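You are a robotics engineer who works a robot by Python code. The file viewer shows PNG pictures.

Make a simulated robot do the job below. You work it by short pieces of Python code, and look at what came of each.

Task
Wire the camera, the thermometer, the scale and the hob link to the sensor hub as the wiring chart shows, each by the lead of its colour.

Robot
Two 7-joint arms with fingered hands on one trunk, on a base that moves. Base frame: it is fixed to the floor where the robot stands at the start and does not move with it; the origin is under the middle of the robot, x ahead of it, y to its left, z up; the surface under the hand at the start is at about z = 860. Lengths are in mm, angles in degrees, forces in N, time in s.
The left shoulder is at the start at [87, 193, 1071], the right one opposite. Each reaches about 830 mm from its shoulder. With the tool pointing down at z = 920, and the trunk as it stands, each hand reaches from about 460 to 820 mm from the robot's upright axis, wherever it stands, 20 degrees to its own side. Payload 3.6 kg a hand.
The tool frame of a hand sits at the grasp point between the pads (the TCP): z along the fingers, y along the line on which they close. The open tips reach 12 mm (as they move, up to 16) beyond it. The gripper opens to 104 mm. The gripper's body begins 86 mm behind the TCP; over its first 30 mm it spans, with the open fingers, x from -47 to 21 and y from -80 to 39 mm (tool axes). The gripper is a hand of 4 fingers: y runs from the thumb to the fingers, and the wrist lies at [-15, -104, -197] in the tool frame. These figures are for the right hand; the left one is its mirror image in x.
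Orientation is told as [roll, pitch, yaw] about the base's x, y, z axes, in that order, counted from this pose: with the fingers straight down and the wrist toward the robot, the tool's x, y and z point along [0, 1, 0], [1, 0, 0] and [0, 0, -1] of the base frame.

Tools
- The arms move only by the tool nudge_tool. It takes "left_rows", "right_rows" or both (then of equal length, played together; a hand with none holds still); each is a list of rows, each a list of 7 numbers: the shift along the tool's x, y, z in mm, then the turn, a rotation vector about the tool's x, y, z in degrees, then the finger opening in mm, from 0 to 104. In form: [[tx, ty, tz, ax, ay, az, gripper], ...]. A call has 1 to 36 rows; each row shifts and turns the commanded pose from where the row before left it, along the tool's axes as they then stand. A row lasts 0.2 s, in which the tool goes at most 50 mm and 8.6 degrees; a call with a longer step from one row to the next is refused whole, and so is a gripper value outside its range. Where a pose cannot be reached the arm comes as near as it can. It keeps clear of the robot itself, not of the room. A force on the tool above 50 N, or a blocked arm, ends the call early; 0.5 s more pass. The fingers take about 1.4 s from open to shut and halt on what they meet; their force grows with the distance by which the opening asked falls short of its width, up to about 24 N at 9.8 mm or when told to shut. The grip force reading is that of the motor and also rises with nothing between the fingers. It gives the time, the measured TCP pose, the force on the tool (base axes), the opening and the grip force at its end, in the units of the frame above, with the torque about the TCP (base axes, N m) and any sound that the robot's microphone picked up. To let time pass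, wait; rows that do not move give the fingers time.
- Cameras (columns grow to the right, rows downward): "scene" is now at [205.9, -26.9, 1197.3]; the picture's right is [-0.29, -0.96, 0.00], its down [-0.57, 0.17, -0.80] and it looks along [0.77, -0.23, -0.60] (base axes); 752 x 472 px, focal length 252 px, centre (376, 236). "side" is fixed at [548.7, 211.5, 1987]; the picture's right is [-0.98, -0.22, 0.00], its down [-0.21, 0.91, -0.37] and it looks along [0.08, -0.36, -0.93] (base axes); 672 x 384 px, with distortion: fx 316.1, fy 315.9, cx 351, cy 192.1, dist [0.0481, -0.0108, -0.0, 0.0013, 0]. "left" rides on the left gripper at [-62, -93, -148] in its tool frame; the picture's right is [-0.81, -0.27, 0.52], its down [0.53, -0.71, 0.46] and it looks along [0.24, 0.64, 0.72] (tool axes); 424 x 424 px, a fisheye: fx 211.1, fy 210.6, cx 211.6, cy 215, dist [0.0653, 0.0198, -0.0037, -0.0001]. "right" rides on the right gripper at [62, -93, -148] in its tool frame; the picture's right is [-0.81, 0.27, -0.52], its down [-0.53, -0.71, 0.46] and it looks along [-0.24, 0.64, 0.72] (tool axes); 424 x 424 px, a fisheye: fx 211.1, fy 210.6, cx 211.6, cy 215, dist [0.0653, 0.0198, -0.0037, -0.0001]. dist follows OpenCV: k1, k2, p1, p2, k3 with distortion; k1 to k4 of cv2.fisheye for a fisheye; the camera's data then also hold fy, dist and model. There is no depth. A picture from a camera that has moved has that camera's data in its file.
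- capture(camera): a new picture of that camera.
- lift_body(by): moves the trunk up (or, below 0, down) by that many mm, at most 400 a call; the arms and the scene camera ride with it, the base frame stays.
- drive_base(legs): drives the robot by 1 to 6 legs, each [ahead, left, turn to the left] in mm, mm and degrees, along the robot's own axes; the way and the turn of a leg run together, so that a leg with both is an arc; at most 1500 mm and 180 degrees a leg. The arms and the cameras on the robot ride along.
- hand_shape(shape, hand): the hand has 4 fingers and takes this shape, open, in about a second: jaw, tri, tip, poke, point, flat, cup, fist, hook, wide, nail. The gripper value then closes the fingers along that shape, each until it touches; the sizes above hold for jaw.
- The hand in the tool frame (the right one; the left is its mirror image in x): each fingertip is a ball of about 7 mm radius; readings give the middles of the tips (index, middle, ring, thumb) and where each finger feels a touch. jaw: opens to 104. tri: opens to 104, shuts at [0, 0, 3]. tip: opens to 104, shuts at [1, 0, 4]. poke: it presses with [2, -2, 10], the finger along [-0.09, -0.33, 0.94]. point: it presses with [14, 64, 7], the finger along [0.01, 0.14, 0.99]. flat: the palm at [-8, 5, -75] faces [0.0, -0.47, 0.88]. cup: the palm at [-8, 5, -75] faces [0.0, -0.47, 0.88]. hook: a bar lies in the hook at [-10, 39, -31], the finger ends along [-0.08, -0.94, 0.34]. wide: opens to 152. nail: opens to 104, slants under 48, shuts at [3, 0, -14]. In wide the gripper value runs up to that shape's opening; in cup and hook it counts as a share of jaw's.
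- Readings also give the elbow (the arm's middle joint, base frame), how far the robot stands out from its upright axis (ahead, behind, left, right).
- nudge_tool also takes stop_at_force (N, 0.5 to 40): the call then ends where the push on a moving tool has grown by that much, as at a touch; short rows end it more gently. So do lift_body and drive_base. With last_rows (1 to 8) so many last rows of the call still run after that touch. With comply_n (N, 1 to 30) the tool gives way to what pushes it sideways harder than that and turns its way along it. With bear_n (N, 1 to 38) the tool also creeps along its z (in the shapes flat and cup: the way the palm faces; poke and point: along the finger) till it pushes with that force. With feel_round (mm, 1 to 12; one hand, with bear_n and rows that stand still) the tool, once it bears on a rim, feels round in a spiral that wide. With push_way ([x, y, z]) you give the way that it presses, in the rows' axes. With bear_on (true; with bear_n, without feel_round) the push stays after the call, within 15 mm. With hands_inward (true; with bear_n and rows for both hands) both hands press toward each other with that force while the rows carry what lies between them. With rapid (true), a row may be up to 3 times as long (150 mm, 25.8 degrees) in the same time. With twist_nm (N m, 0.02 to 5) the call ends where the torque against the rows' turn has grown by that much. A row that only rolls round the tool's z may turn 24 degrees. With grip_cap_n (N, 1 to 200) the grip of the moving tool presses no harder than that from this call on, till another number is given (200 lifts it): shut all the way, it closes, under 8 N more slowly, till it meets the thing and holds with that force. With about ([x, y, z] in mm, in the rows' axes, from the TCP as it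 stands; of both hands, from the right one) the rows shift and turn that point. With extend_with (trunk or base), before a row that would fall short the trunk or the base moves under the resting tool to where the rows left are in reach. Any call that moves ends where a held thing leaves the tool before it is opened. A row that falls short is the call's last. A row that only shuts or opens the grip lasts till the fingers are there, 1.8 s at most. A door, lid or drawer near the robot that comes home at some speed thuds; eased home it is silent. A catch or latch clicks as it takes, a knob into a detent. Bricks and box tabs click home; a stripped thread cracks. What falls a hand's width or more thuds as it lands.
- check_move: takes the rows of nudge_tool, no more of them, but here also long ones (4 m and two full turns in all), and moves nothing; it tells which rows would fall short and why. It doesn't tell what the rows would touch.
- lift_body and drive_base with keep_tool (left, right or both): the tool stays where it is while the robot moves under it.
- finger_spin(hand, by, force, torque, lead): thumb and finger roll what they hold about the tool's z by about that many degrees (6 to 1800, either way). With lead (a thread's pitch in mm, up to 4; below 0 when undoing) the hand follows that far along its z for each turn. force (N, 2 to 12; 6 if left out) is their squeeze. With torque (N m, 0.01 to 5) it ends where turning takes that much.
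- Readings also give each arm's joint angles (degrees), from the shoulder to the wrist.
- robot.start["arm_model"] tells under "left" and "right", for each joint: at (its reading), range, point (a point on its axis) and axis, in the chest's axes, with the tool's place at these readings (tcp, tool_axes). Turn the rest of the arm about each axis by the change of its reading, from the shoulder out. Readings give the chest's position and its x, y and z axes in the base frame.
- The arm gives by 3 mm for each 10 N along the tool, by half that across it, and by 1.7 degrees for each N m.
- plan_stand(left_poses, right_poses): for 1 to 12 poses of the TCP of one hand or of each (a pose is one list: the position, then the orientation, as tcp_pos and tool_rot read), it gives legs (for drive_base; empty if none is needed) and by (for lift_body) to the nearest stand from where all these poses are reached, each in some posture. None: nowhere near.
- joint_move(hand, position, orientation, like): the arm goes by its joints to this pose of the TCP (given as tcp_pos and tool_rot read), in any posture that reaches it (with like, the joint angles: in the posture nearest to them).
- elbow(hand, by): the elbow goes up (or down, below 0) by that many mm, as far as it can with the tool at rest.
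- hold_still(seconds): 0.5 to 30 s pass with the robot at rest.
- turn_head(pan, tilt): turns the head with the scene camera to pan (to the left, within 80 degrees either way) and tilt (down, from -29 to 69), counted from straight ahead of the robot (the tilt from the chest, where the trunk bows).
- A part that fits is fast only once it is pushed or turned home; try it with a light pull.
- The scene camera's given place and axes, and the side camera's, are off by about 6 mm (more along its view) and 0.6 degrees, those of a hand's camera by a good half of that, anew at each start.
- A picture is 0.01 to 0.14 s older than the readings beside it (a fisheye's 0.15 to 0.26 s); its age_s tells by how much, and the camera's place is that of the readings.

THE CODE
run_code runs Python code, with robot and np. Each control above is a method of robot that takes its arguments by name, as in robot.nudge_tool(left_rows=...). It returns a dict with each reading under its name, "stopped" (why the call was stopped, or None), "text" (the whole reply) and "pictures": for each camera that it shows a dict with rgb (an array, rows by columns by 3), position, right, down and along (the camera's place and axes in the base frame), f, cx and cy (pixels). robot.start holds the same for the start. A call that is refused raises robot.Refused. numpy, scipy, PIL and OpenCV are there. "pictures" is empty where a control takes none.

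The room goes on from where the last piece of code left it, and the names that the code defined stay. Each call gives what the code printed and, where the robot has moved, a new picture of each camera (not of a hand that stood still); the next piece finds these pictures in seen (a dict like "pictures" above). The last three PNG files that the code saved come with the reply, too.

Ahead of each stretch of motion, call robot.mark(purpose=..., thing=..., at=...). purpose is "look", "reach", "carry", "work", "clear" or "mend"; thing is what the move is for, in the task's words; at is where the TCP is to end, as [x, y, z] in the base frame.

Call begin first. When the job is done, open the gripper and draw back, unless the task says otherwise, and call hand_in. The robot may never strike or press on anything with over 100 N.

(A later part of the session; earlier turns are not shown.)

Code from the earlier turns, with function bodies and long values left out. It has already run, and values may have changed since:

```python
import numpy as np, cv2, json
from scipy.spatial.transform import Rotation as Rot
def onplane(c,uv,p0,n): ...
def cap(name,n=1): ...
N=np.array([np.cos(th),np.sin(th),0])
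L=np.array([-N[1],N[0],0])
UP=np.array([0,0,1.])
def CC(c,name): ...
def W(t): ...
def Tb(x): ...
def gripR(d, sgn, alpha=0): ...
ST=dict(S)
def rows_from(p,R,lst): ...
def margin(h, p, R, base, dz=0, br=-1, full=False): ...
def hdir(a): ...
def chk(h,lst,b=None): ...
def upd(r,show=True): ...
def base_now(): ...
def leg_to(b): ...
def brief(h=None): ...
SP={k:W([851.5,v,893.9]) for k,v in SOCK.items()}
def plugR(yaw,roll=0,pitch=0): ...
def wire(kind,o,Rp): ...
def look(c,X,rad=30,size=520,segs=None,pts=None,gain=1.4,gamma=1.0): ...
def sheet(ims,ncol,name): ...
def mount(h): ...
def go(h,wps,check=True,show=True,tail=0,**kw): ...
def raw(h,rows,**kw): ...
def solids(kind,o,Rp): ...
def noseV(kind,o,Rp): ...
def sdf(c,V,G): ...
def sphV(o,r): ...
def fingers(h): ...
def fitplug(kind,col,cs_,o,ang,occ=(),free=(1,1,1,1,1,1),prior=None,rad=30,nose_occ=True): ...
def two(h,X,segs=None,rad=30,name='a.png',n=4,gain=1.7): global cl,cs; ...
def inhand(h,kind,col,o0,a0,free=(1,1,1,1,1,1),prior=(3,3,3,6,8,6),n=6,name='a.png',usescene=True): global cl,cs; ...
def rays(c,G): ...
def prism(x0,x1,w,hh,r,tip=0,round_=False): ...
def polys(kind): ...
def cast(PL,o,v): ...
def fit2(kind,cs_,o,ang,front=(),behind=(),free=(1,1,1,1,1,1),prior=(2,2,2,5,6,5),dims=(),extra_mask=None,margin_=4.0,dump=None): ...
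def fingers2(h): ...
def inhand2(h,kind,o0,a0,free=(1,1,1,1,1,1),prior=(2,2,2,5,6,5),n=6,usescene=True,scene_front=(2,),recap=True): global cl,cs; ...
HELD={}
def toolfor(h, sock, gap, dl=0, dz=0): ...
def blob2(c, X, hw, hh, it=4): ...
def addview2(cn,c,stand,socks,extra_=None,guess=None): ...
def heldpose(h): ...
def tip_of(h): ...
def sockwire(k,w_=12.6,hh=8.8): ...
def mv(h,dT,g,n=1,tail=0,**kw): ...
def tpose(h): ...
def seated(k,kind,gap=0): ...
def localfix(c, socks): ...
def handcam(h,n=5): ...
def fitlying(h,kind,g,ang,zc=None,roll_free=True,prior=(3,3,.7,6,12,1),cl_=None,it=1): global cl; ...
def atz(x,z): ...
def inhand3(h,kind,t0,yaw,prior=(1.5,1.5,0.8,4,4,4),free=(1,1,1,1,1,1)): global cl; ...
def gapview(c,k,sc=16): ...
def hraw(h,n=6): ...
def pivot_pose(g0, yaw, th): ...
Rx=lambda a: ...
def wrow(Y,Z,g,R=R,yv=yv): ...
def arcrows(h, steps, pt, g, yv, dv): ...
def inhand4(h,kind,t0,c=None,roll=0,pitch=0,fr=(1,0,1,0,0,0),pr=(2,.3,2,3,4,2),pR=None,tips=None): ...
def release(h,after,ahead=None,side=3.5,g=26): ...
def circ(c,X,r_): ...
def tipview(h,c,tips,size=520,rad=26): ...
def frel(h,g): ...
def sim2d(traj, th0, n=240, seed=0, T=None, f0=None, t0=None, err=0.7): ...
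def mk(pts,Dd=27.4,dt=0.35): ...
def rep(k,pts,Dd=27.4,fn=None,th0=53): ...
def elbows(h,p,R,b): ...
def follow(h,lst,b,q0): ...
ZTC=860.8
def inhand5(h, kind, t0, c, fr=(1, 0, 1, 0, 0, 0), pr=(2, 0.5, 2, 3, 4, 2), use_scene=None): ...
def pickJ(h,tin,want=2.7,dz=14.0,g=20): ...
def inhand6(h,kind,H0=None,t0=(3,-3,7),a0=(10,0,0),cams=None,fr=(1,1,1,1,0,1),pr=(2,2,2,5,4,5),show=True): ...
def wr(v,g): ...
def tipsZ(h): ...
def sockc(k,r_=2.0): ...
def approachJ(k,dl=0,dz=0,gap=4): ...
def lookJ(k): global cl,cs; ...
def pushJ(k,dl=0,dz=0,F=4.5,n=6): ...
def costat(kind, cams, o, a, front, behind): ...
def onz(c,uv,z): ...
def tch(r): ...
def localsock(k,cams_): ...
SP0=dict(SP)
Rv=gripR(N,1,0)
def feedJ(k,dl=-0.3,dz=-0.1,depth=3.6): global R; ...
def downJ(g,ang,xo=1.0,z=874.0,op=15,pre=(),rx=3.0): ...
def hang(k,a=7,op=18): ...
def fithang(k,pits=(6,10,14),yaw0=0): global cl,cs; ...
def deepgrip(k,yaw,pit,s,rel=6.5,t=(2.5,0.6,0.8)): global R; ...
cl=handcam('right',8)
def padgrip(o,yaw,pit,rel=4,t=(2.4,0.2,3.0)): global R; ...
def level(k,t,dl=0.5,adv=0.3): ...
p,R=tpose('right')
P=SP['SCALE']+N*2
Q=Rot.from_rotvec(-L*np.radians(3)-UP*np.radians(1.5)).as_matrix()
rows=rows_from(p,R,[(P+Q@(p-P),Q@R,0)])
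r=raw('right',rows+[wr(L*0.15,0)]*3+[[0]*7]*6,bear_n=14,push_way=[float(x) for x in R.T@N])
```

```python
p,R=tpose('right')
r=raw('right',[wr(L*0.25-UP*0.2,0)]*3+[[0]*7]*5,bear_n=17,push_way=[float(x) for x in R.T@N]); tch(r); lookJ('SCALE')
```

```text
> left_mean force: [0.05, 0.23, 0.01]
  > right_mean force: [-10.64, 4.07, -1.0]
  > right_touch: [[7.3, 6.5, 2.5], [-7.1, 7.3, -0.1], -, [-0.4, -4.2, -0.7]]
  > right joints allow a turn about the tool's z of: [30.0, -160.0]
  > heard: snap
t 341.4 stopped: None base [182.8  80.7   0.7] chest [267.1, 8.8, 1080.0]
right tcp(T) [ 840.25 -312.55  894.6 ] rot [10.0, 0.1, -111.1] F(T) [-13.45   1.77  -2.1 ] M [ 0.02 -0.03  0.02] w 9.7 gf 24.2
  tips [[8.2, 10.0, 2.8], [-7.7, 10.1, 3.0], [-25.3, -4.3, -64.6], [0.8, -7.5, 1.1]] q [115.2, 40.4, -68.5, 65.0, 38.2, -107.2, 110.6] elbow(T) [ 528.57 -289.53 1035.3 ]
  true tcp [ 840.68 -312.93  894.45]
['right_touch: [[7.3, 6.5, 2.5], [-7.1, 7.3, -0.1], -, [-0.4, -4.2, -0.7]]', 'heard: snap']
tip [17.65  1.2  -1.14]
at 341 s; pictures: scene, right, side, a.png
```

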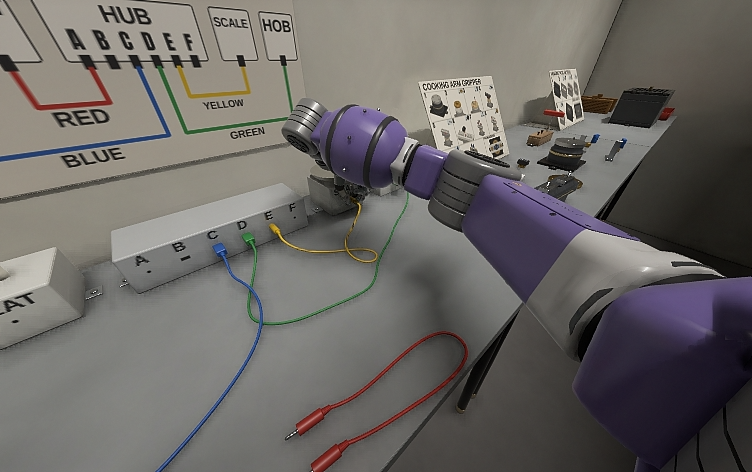

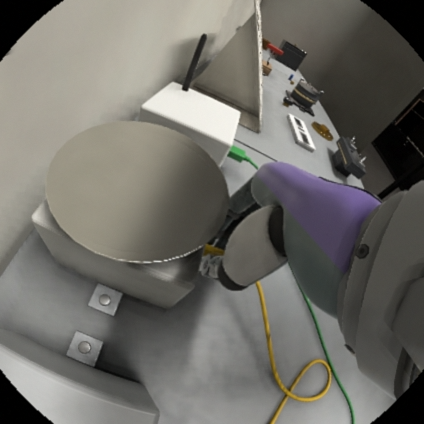

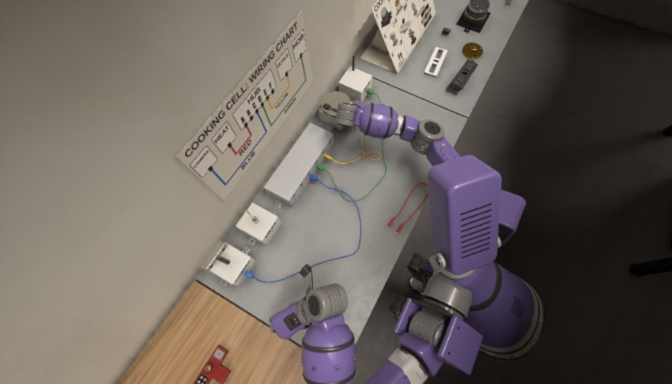

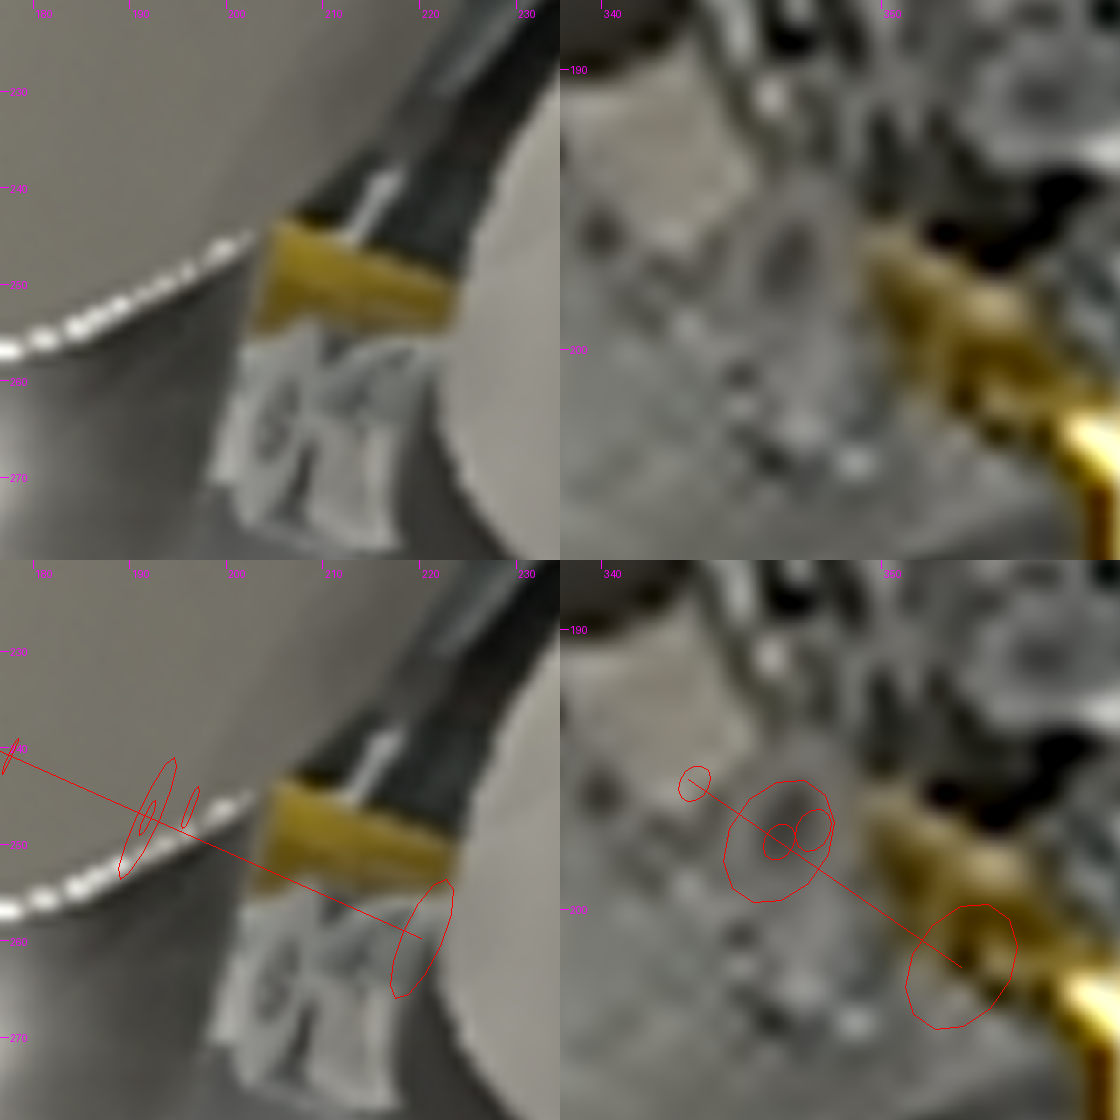

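```python
cs=CC(cap('scene',10),'scene'); RD={}
for k,(a,b_) in {'R1':([298,430],[322,413]),'R2':([314,468],[341,449])}.items():
    a_=onz(cs,a,ZTC+6); c_=onz(cs,b_,ZTC+6); g=(a_+c_)/2; d=Tb(a_-c_); ang=[np.degrees(np.arctan2(d[1],d[0])),0,0]
    if k=='R1':
        for i in range(2): g,ang,cst,_=fit2('J',[cs],g,ang,front=[[]],behind=[[]],free=(1,1,0,1,0,0),prior=(5,5,1,10,1,1),dump='b.png')
    print(k,Tb(g),ang); RD[k]=(g,ang)
pts=[[327,410],[350,399],[375,380],[400,359],[422,341],[440,334],[456,337],[465,348],[464,364],[452,381],[425,402],[390,424],[360,440],[346,445]]
P=np.array([Tb(onz(cs,u,ZTC+2.5)) for u in pts]); print('cord',np.linalg.norm(np.diff(P,axis=0),axis=1).sum()); print(P[:,:2].round(0).tolist())
for k in RD:
    g,ang=RD[k]; Rk=gripR(hdir(ang[0]),1,0)@Rx(2)
    print(k,[(bl,margin('right',atz(g,872),Rk,(182,bl,0))) for bl in range(440,700,25)])
print('R2 turned',[(yw,[margin('right',W([475,-5,872]),gripR(hdir(yw),1,0),(182,bl,0)) for bl in (492,540,590,636)]) for yw in (100,120,140,160)])
```

```text
R1 [503.3  -7.1 866.8] [83.32  0.    0.  ]
R2 [464.89  -4.54 866.8 ] [np.float64(79.17789686966792), 0, 0]
cord 404.86632455923865
[[502.0, -27.0], [494.0, -52.0], [490.0, -88.0], [489.0, -129.0], [486.0, -171.0], [476.0, -198.0], [459.0, -211.0], [441.0, -206.0], [430.0, -186.0], [428.0, -157.0], [435.0, -115.0], [446.0, -70.0], [456.0, -37.0], [462.0, -24.0]]
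R1 [(440, 10), (465, 15), (490, 20), (515, 26), (540, 31), (565, 37), (590, 40), (615, 40), (640, 41), (665, 40), (690, 42)]
R2 [(440, 5), (465, 10), (490, 15), (515, 21), (540, 26), (565, 32), (590, 38), (615, 38), (640, 39), (665, 40), (690, 39)]
R2 turned [(100, [24, 35, 38, 37]), (120, [33, 32, 31, 36]), (140, [30, 33, 30, 25]), (160, [31, 28, 22, 14])]
at 341 s; pictures: b.png
```

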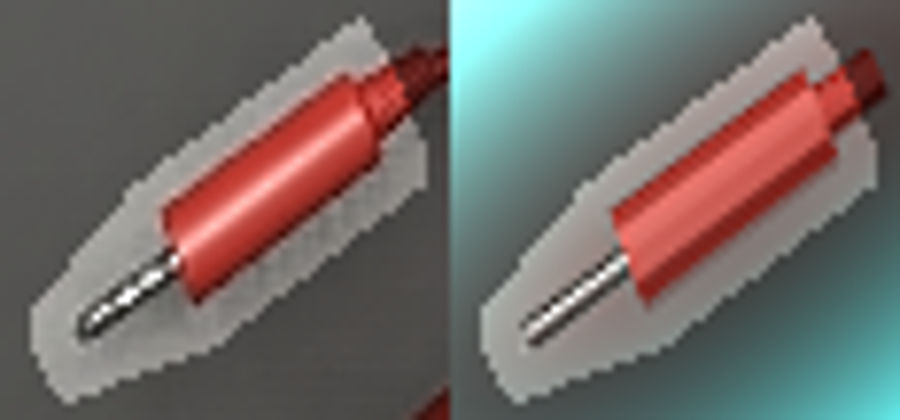

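```python
g,ang=RD['R1']; Rk=gripR(hdir(ang[0]),1,0)@Rx(2); b0=tuple(base_now()); BL=492; sh=L*(b0[1]-BL); pre=atz(g,914)+sh
lst=[(W([770,-325,950]),gripR(hdir(8),1,8)),(W([640,-375,950]),gripR(hdir(45),1,3)),(pre,Rk)]
follow('right',lst,b0,ST['right_joint angles']); print(chk('right',lst))
robot.mark(purpose='clear',thing='yellow lead, plug in the scale',at=[float(x) for x in pre])
r=release('right',[lst[0]+(24,),lst[1]+(20,),lst[2]+(15,)],side=0.5)
cs=CC(cap('scene',8),'scene')
sheet([look(cs,SP['SCALE']-N*15,size=600,rad=60,gain=1.4,gamma=0.8,segs=sg) for sg in (None,wire('J',SP['SCALE']-N*14,plugR(0)))],2,'a.png')
```

```text
[ 770. -325.  950.] nearest q [ 118.   57.  -68.   91.   47. -113.  104.] elbow [ 467. -355. 1061.] mg 2 | lowest [ 544. -152.  921.] highest [ 454. -278. 1262.]
[ 640. -375.  950.] nearest q [140.  93. -91. 119.  63. -89.  70.] elbow [ 288. -424. 1074.] mg 25 | lowest [ 551. -128.  929.] highest [ 314. -301. 1315.]
[ 503. -418.  914.] nearest q [146. 124. -91. 122.  85. -76.   5.] elbow [ 136. -387. 1013.] mg 22 | lowest [ 257. -355.  875.] highest [ 198. -321. 1290.]
every row is in reach
  > right joints allow a turn about the tool's z of: [100.0, -110.0]
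t 346.1 stopped: None base [182.9  80.7   0.7] chest [267.5, 9.7, 1080.1]
right tcp(T) [ 502.58 -420.81  914.  ] rot [0.0, 1.5, -22.8] F(T) [-0.02  0.41  0.  ] M [-0.01  0.01 -0.02] w 16.3 gf 0.2
  tips [[9.0, 15.0, 4.1], [-9.7, 15.4, 4.5], [-25.2, -6.7, -55.3], [-0.2, -16.3, 2.9]] q [115.6, 126.3, -77.4, 121.7, 95.2, -56.5, 3.6] elbow(T) [ 116.73 -378.86 1101.7 ]
  true tcp [ 501.64 -420.85  913.64]
err [-1.66 -2.47 -0.36] [-0.08 -0.42  0.31]
at 346 s; pictures: scene, right, side, a.png
```

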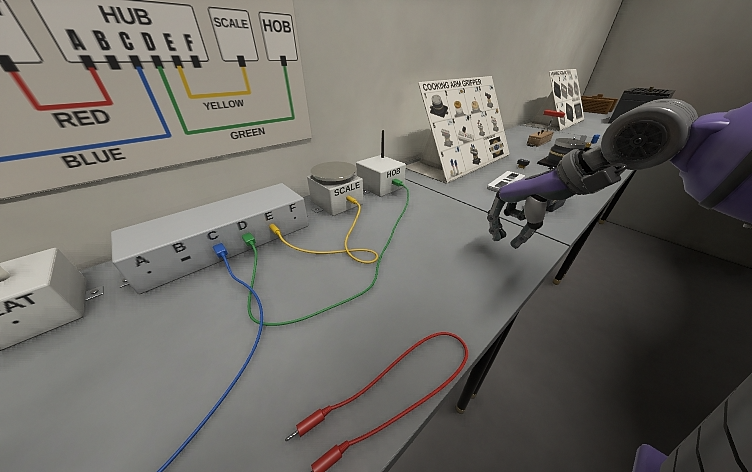

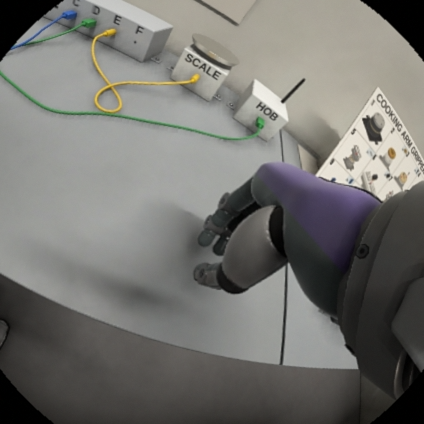

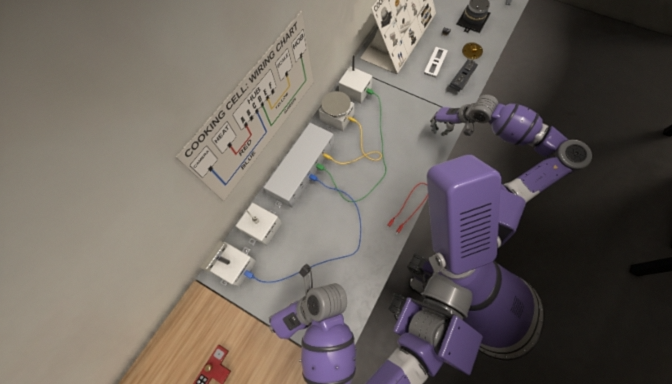

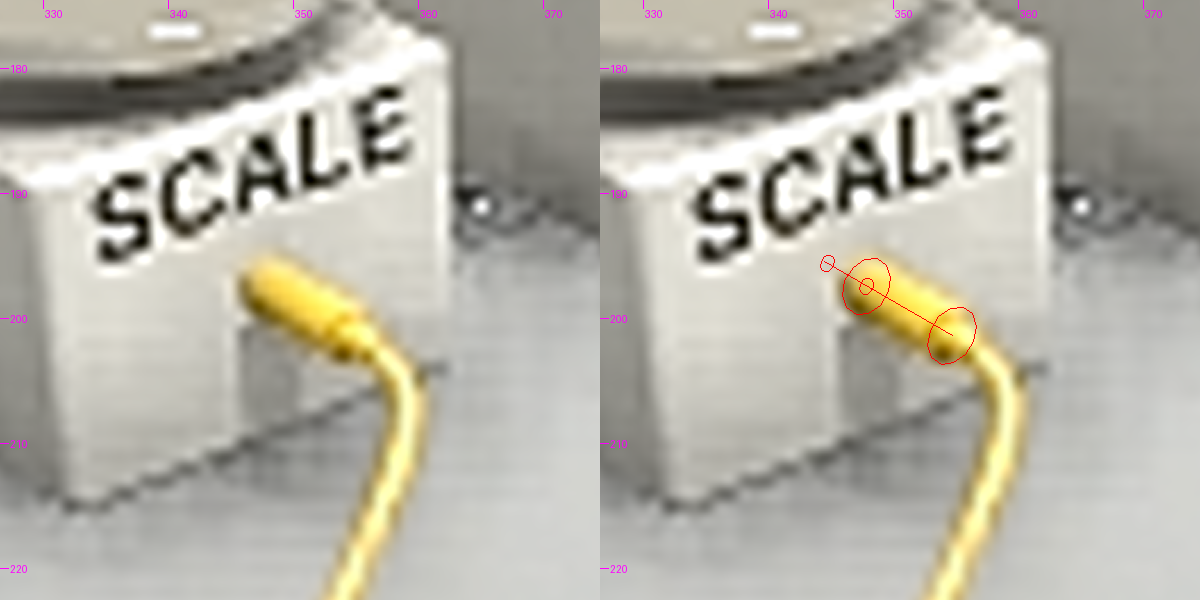

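```python
robot.mark(purpose='reach',thing='red lead, first plug',at=[float(x) for x in atz(g,872)])
r=upd(robot.drive_base(legs=[leg_to((183,490,0.5))]),False); brief('right')
g2,ang2=fitlying('right','J',g,ang,it=3)
cs=CC(cap('scene',8),'scene')
sheet([look(c,g2,size=500,rad=55,gain=1.4,gamma=0.8,segs=wire('J',g2,plugR(*ang2))) for c in (cl,cs)],2,'a.png')
for k in ('A','F','HEAT'): 
    u=blob2(cs,SP0[k],7,8.5); print(k,Tb(np.array(onplane(cs,u,SP0[k],N)).reshape(-1,3)[0]-SP0[k]))
```

```text
t 350.1 stopped: None base [186.2 493.9   0.4] chest [384.8, 402.4, 1079.9]
right tcp(T) [502.26 -10.71 913.4 ] rot [-0.2, 1.7, -23.2] F(T) [-0.16 -0.15  0.3 ] M [-0.01 -0.03  0.  ] w 16.3 gf 0.1
  tips [[9.0, 15.0, 4.1], [-9.7, 15.4, 4.5], [-25.2, -6.7, -55.3], [-0.2, -16.3, 2.9]] q [115.4, 126.2, -77.3, 121.7, 95.1, -56.6, 3.9] elbow(T) [ 116.49   32.41 1098.5 ]
plug [505.01  -5.43 866.8 ] [84.03  0.    0.  ] 159 in tool [ 6.02  4.09 47.12]
A [-0.    0.95  0.31]
F [0.   0.34 0.89]
HEAT [-0.    0.78  0.39]
at 350 s; pictures: scene, right, left, side, a.png
```

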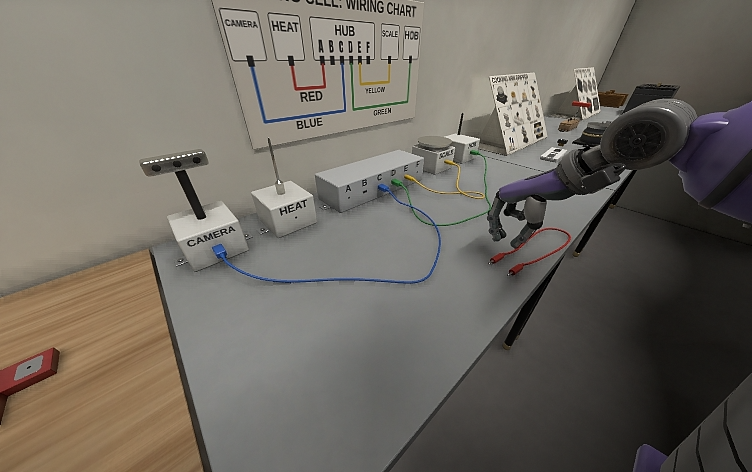

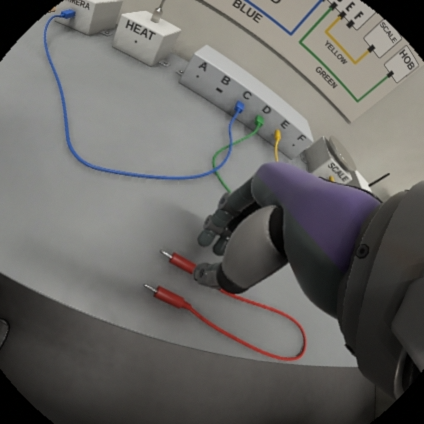

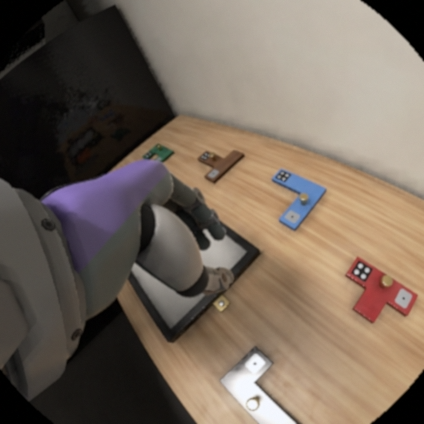

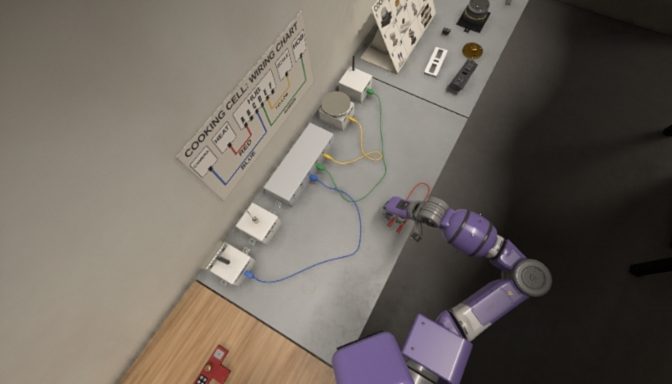

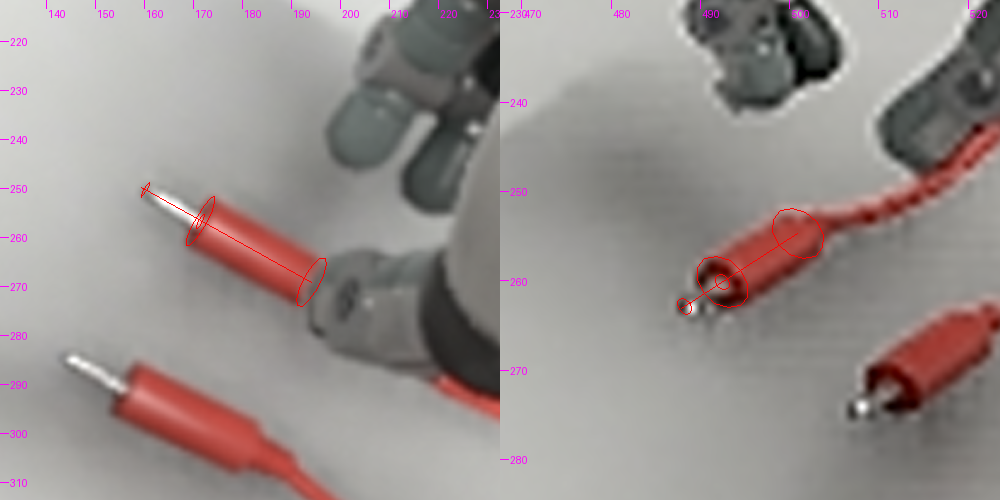

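```python
r=downJ(g2,ang2,xo=1.3,pre=(18,),rx=2.0)
g3,ang3=fitlying('right','J',g2,ang2,it=2); tipsZ('right')
sheet([look(cl,g3,size=500,rad=50,gain=1.4,gamma=0.8,segs=sg) for sg in (None,wire('J',g3,plugR(*ang3)))],2,'a.png')
```

```text
> right joints allow a turn about the tool's z of: [100.0, -120.0]
t 351.6 stopped: None base [186.1 493.8   0.4] chest [384.6, 402.1, 1080.8]
right tcp(T) [504.94  -6.69 873.7 ] rot [0.1, 1.9, -22.2] F(T) [0.34 0.62 0.3 ] M [ 0.02 -0.02  0.01] w 16.3 gf 0.0
  tips [[9.0, 15.0, 4.1], [-9.7, 15.4, 4.5], [-25.2, -6.7, -55.3], [-0.2, -16.3, 2.9]] q [114.0, 125.2, -84.4, 122.4, 91.1, -49.4, 4.4] elbow(T) [ 122.78   28.74 1100.  ]
  true tcp [505.6   -7.9  873.75] err [-0.02 -1.1  -0.23] rot err [ 0.11 -0.17  0.17]
  > left_mean force: [-0.11, 0.4, 0.02]
  > right_mean force: [0.76, -1.23, 7.0]
  > right_touch: [[5.7, 15.2, 11.1], [-13.6, 12.3, 11.3], -, [4.4, -19.0, 11.9]]
  > right joints allow a turn about the tool's z of: [100.0, -130.0]
t 352.7 stopped: None base [186.1 493.8   0.4] chest [384.5, 402.4, 1080.8]
right tcp(T) [505.59  -7.85 871.1 ] rot [0.1, 1.4, -22.3] F(T) [ 0.73 -0.72  7.5 ] M [ 0.04 -0.1  -0.03] w 17.2 gf 0.1
  tips [[9.1, 14.6, 2.7], [-9.4, 14.3, 3.3], [-25.2, -6.7, -55.3], [-0.2, -16.3, 2.9]] q [113.9, 125.4, -84.9, 122.6, 90.6, -48.5, 4.7] elbow(T) [ 123.08   27.37 1099.1 ]
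  true tcp [506.46  -7.77 871.4 ]
['right_touch: [[5.7, 15.2, 11.1], [-13.6, 12.3, 11.3], -, [4.4, -19.0, 11.9]]']
plug [503.94  -6.96 866.8 ] [83.69  0.    0.  ] 445 in tool [ 0.54 -2.47  4.66]
tips [[521.8, -0.2, 868.3], [519.6, -18.6, 867.7], [490.2, -6.3, 868.9]]
at 353 s; pictures: scene, right, side, a.png
```

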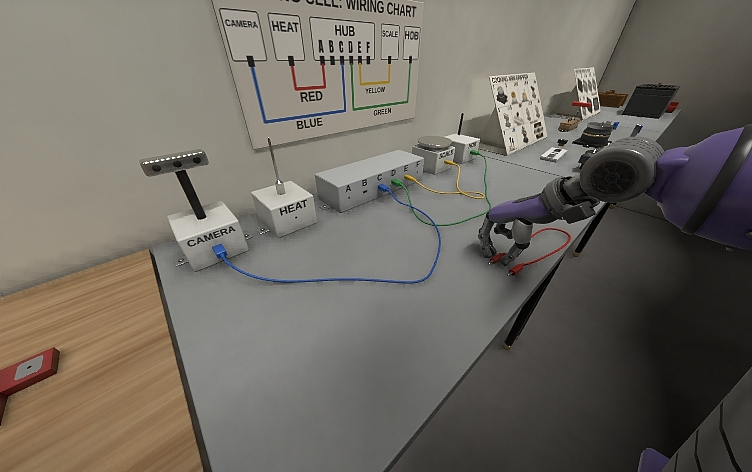

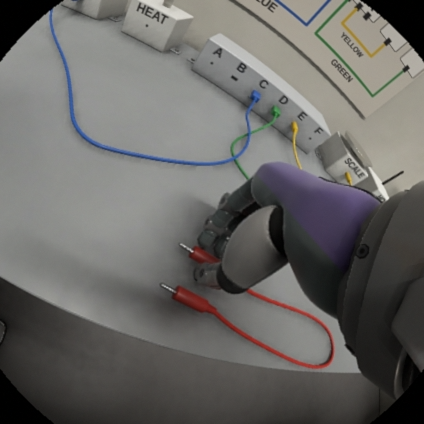

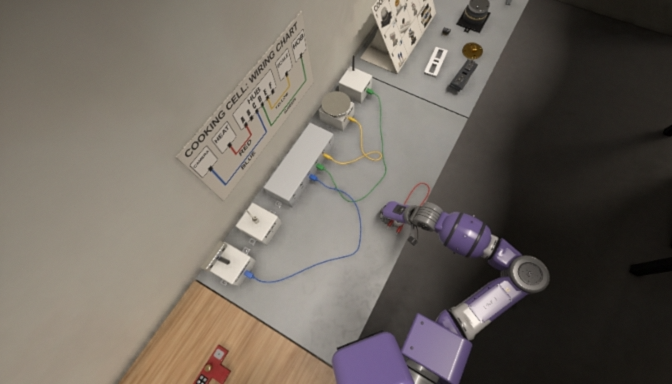

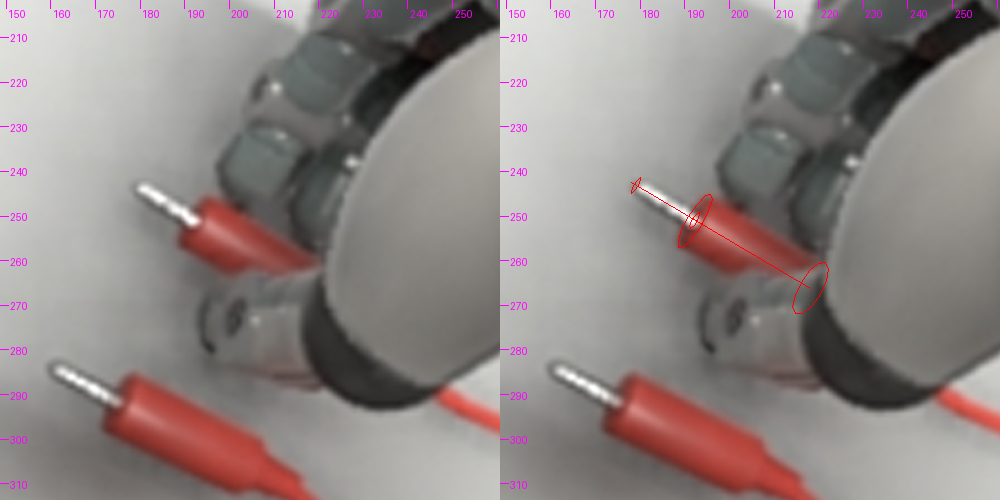

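```python
p,R=tpose('right'); dn=[float(x) for x in R.T@-UP]
r=raw('right',[[0]*7]*2,bear_n=8,push_way=dn,grip_cap_n=8); tch(r)
robot.mark(purpose='carry',thing='red lead, first plug to hub A',at=[float(x) for x in SP0['A']-N*45])
p,R=tpose('right')
r=raw('right',[wr(UP*s,0) for s in (5,8,8,8,8)]+[[0]*7]); tch(r)
cl=handcam('right',8); cs=CC(cap('scene',8),'scene')
H=inhand6('right','J',t0=(0.5,-1.0,6.2),a0=(0,0,0),cams=[cl,cs])
```

```text
> left_mean force: [-0.07, 0.12, 0.09]
  > right_mean force: [1.84, -1.27, 8.15]
  > right_touch: [[6.1, 11.2, 10.0], [-7.8, 5.9, 4.8], -, [0.4, -4.7, 4.2]]
  > right joints allow a turn about the tool's z of: [100.0, -130.0]
t 353.8 stopped: None base [186.1 493.8   0.4] chest [384.6, 402.5, 1080.8]
right tcp(T) [506.91  -6.31 871.9 ] rot [0.1, 1.4, -22.3] F(T) [1.74 0.1  8.  ] M [ 0.01 -0.13 -0.02] w 8.8 gf 8.1
  tips [[8.9, 11.0, 4.1], [-7.6, 11.7, 3.7], [-25.4, -6.9, -59.6], [0.0, -11.5, 3.1]] q [114.0, 125.3, -84.8, 122.6, 90.7, -48.5, 4.7] elbow(T) [ 123.08   27.37 1099.1 ]
  true tcp [507.33  -6.72 871.92]
['right_touch: [[6.1, 11.2, 10.0], [-7.8, 5.9, 4.8], -, [0.4, -4.7, 4.2]]']
  > right_touch: [[9.5, 6.4, 5.2], [-8.9, 5.8, 5.7], -, [0.4, -6.5, 5.0]]
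  > right joints allow a turn about the tool's z of: [100.0, -110.0]
t 355.2 stopped: None base [186.1 493.8   0.4] chest [384.6, 402.1, 1080.8]
right tcp(T) [505.    -5.83 905.3 ] rot [-0.1, 2.1, -22.2] F(T) [-0.12  1.11 -0.3 ] M [-0.01 -0.01 -0.01] w 8.6 gf 8.1
  tips [[8.9, 11.0, 4.1], [-8.8, 10.9, 4.2], [-25.2, -4.1, -65.3], [0.0, -11.5, 3.1]] q [113.3, 125.4, -77.6, 122.0, 94.7, -54.6, 4.3] elbow(T) [ 118.13   26.12 1104.4 ]
  true tcp [505.29  -6.34 905.14]
['right_touch: [[9.5, 6.4, 5.2], [-8.9, 5.8, 5.7], -, [0.4, -6.5, 5.0]]']
in tool [ 0.12 -0.09  6.33] yaw,roll,pitch [-0.9  0.   1.1] cost 254 tip [28.61  0.36  5.77]
at 355 s; pictures: scene, right, side, b.png, a.png
```

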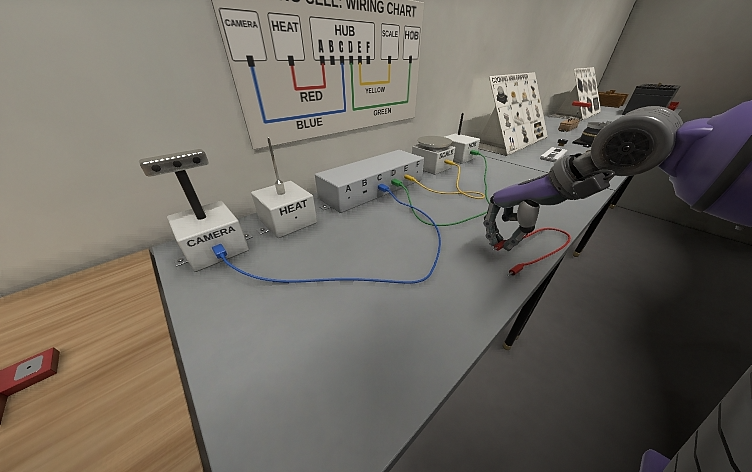

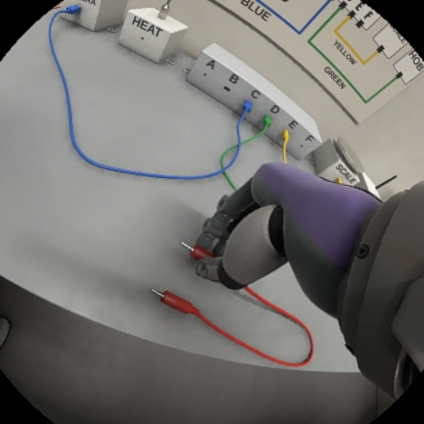

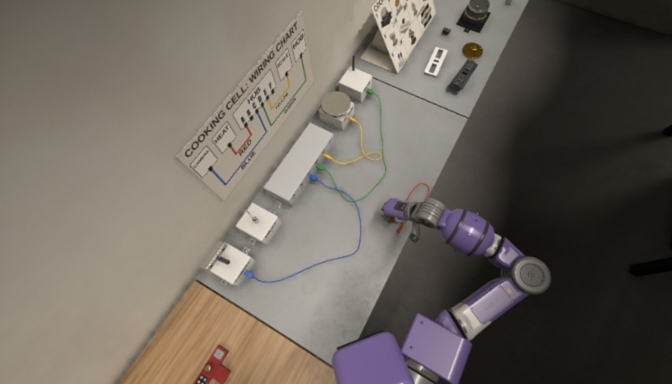

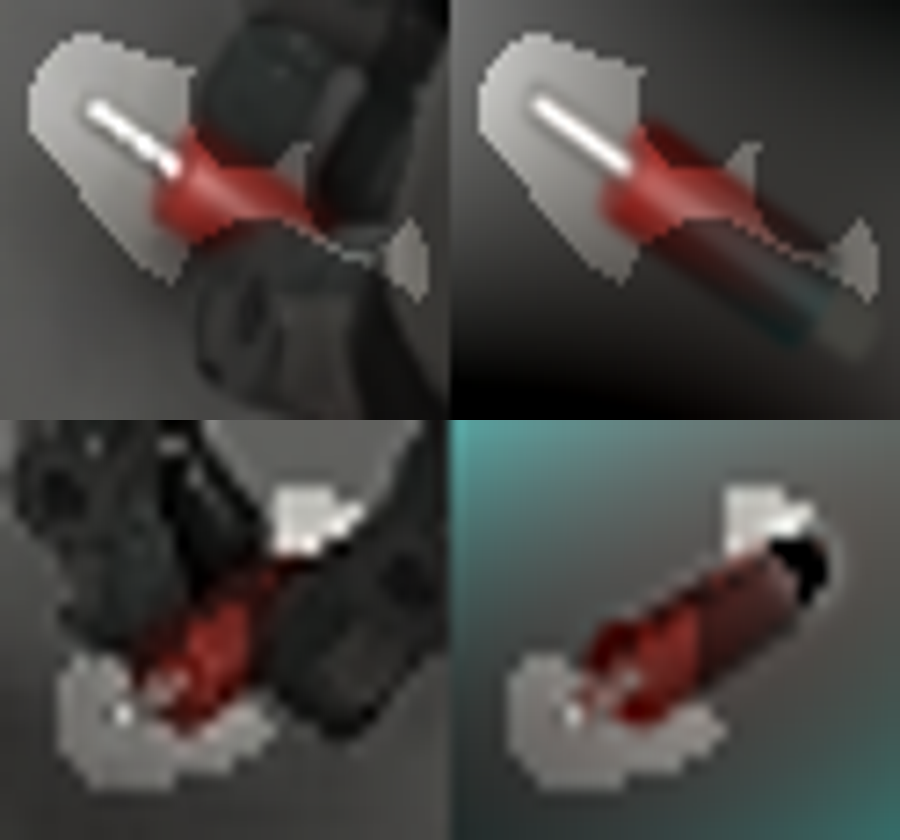

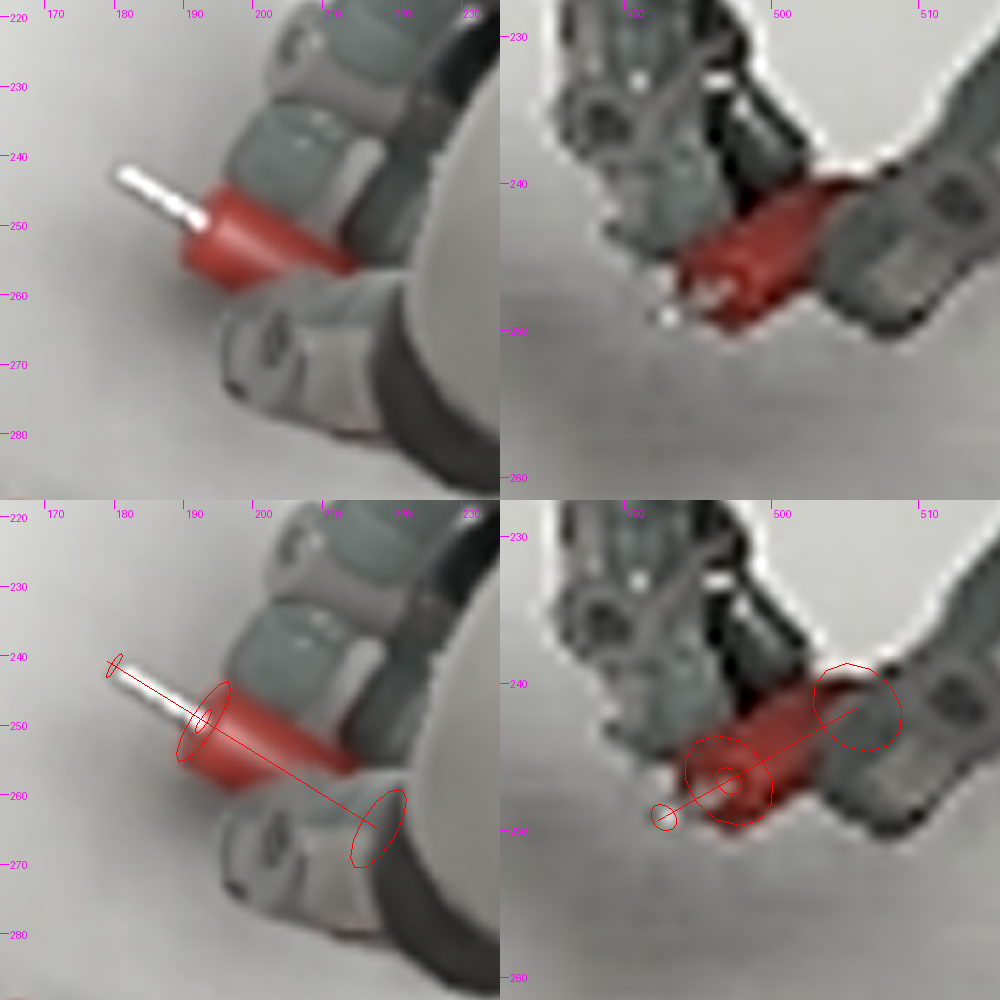

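```python
HELD['right']=H
lst=[(W([630,40,922]),gripR(hdir(42),1,2)),(W([770,89,910]),gripR(hdir(3),1,2))]
follow('right',lst,tuple(base_now()),ST['right_joint angles'])
r=go('right',[a+(0,) for a in lst],v=28,w=7,blend=40); tch(r)
cl=handcam('right',10); cs=CC(cap('scene',10),'scene')
SP['A']=SP0['A']; off=localsock('A',[cl,cs])
H=inhand6('right','J',H0=HELD['right'],cams=[cl,cs])
```

```text
[630.  40. 922.] nearest q [114.  95. -71. 123.  60. -87.  77.] elbow [ 281.  -11. 1079.] mg 21 | lowest [533. 285. 894.] highest [ 335.  120. 1318.]
[770.  89. 910.] nearest q [ 121.   54.  -78.   85.   51. -112.  109.] elbow [ 484.   69. 1064.] mg 3 | lowest [543. 271. 913.] highest [ 487.  138. 1231.]
  > right_touch: [[9.9, 5.2, 4.8], [-9.3, 5.5, 5.3], -, [0.7, -5.9, 5.3]]
  > right joints allow a turn about the tool's z of: [60.0, -180.0]
t 358.5 stopped: None base [186.1 493.8   0.4] chest [384.2, 401.8, 1082.3]
right tcp(T) [770.91  89.12 911.1 ] rot [1.8, 0.2, -103.3] F(T) [-0.05 -0.54  0.1 ] M [ 0.03 -0.    0.01] w 8.5 gf 8.5
  tips [[8.9, 11.0, 4.1], [-9.0, 11.1, 2.9], [-25.2, -4.1, -65.3], [0.0, -11.5, 3.1]] q [114.9, 51.8, -68.9, 83.9, 45.7, -115.2, 105.6] elbow(T) [ 487.39   74.88 1048.8 ]
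  true tcp [771.41  88.93 910.85] err [ 1.41 -0.07  0.85] rot err [0.15 0.16 0.01]
['right_touch: [[9.9, 5.2, 4.8], [-9.3, 5.5, 5.3], -, [0.7, -5.9, 5.3]]']
  on face [-0.    2.61  1.41]
  on face [ 0.   -0.12 -0.36]
A local offset [ 0.06  1.14 -0.17]
in tool [-0.22  0.39  7.74] yaw,roll,pitch [ 1.6  0.  -0.1] cost 284 tip [28.27 -0.39  7.81]
at 358 s; pictures: scene, right, side, b.png, a.png
```

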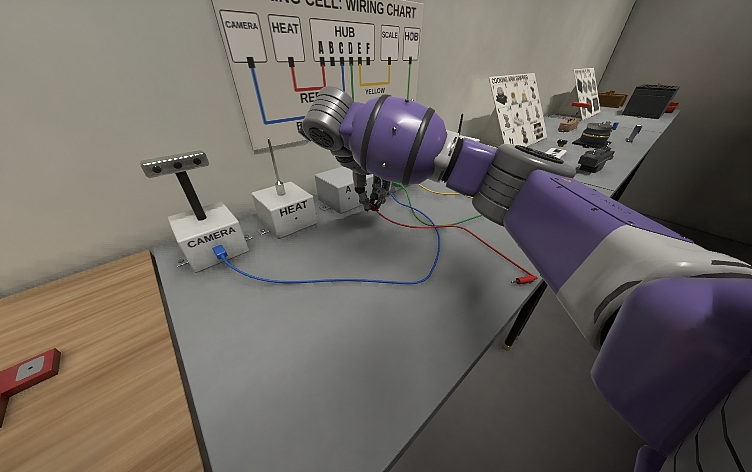

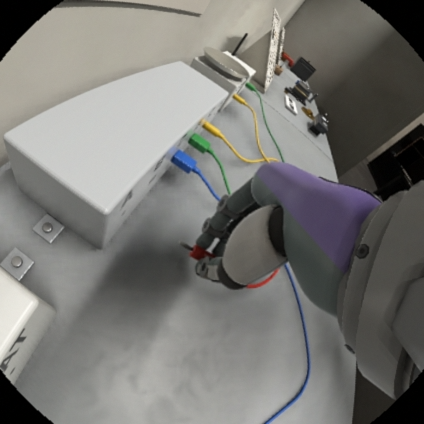

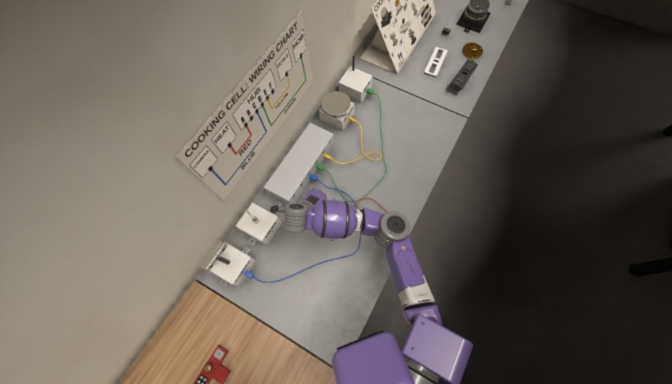

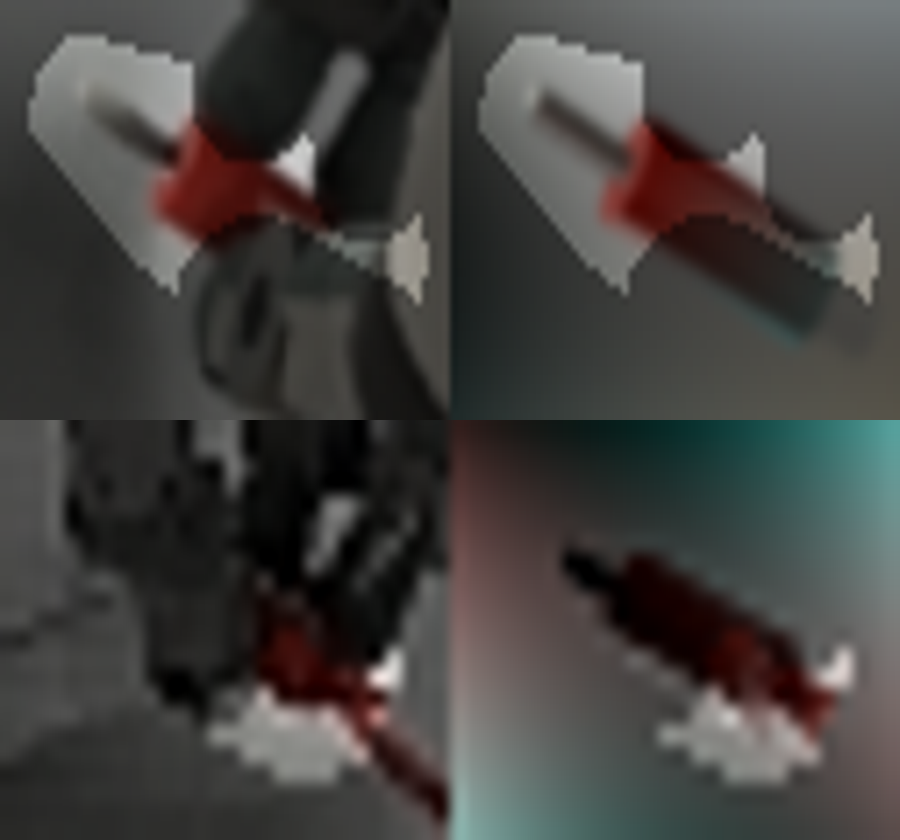

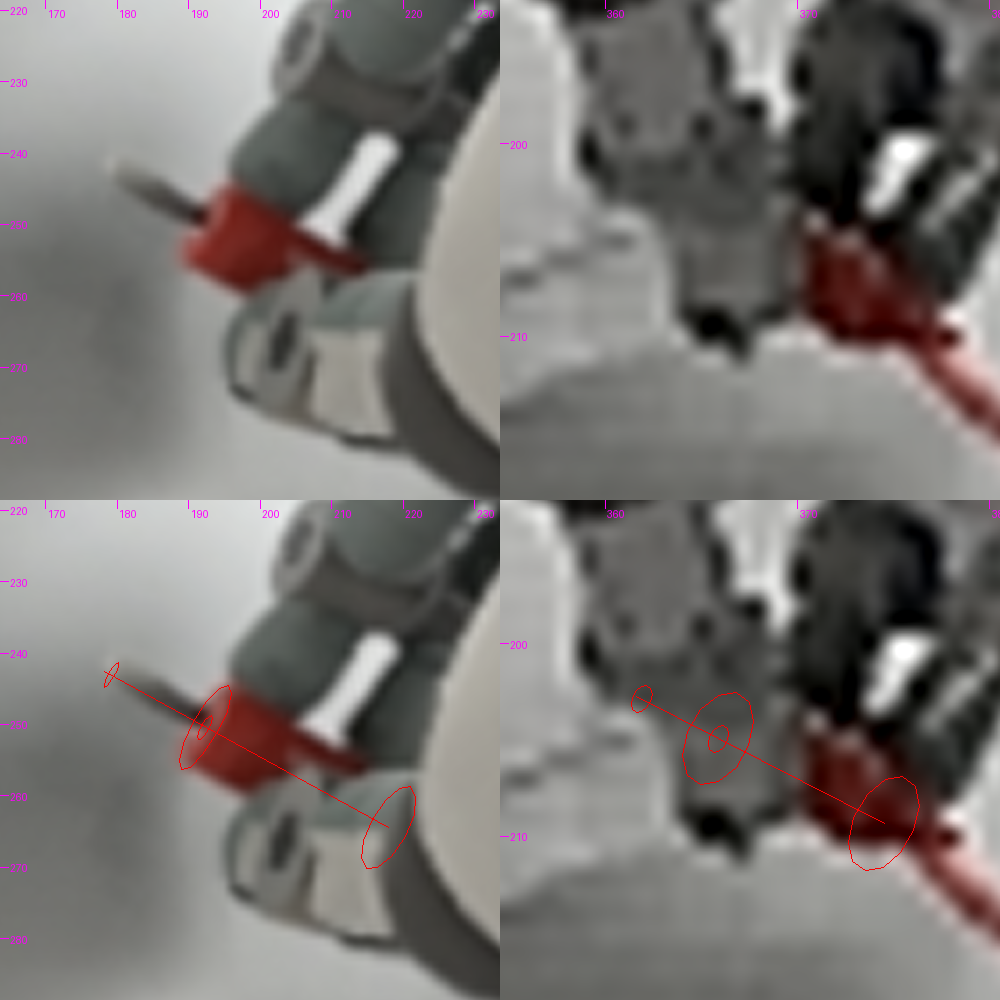

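```python
a_=onz(cs,[517,281],ZTC+6); c_=onz(cs,[532,278],ZTC+6); print('R2',Tb(a_),Tb(c_))
SP['A']=SP0['A']+L*0.7
HELD['right']=(np.array([0.1,-0.2,6.6]),Rv.T@plugR(-0.3,0,0.2),'J'); print(HELD['right'][0]+HELD['right'][1][:,0]*28.5)
r=approachJ('A',dl=0,dz=0,gap=4.5); tch(r)
```

```text
R2 [450.26  25.95 866.8 ] [435.87  -1.32 866.8 ]
[28.6  -0.05  6.5 ]
  > right_touch: [[8.4, 5.4, 4.8], [-9.0, 5.7, 4.9], -, [-0.2, -6.4, 5.3]]
  > right joints allow a turn about the tool's z of: [30.0, -150.0]
t 359.6 stopped: None base [186.1 493.8   0.4] chest [384.4, 401.7, 1082.2]
right tcp(T) [821.12  90.66 903.6 ] rot [0.3, 0.0, -106.1] F(T) [ 0.61  1.12 -1.  ] M [ 0.02 -0.02 -0.03] w 8.5 gf 8.0
  tips [[8.9, 11.0, 4.1], [-9.0, 11.1, 2.9], [-25.2, -4.1, -65.3], [0.0, -11.5, 3.1]] q [117.6, 40.5, -70.7, 63.0, 41.2, -110.8, 100.0] elbow(T) [ 528.32  120.7  1052.4 ]
  true tcp [821.2   90.55 903.74] err [0.09 0.4  1.47] rot err [-0.12 -0.53  0.  ]
tip [-4.35  0.38  1.73]
['right_touch: [[8.4, 5.4, 4.8], [-9.0, 5.7, 4.9], -, [-0.2, -6.4, 5.3]]']
at 360 s; pictures: scene, right, side, a.png
```

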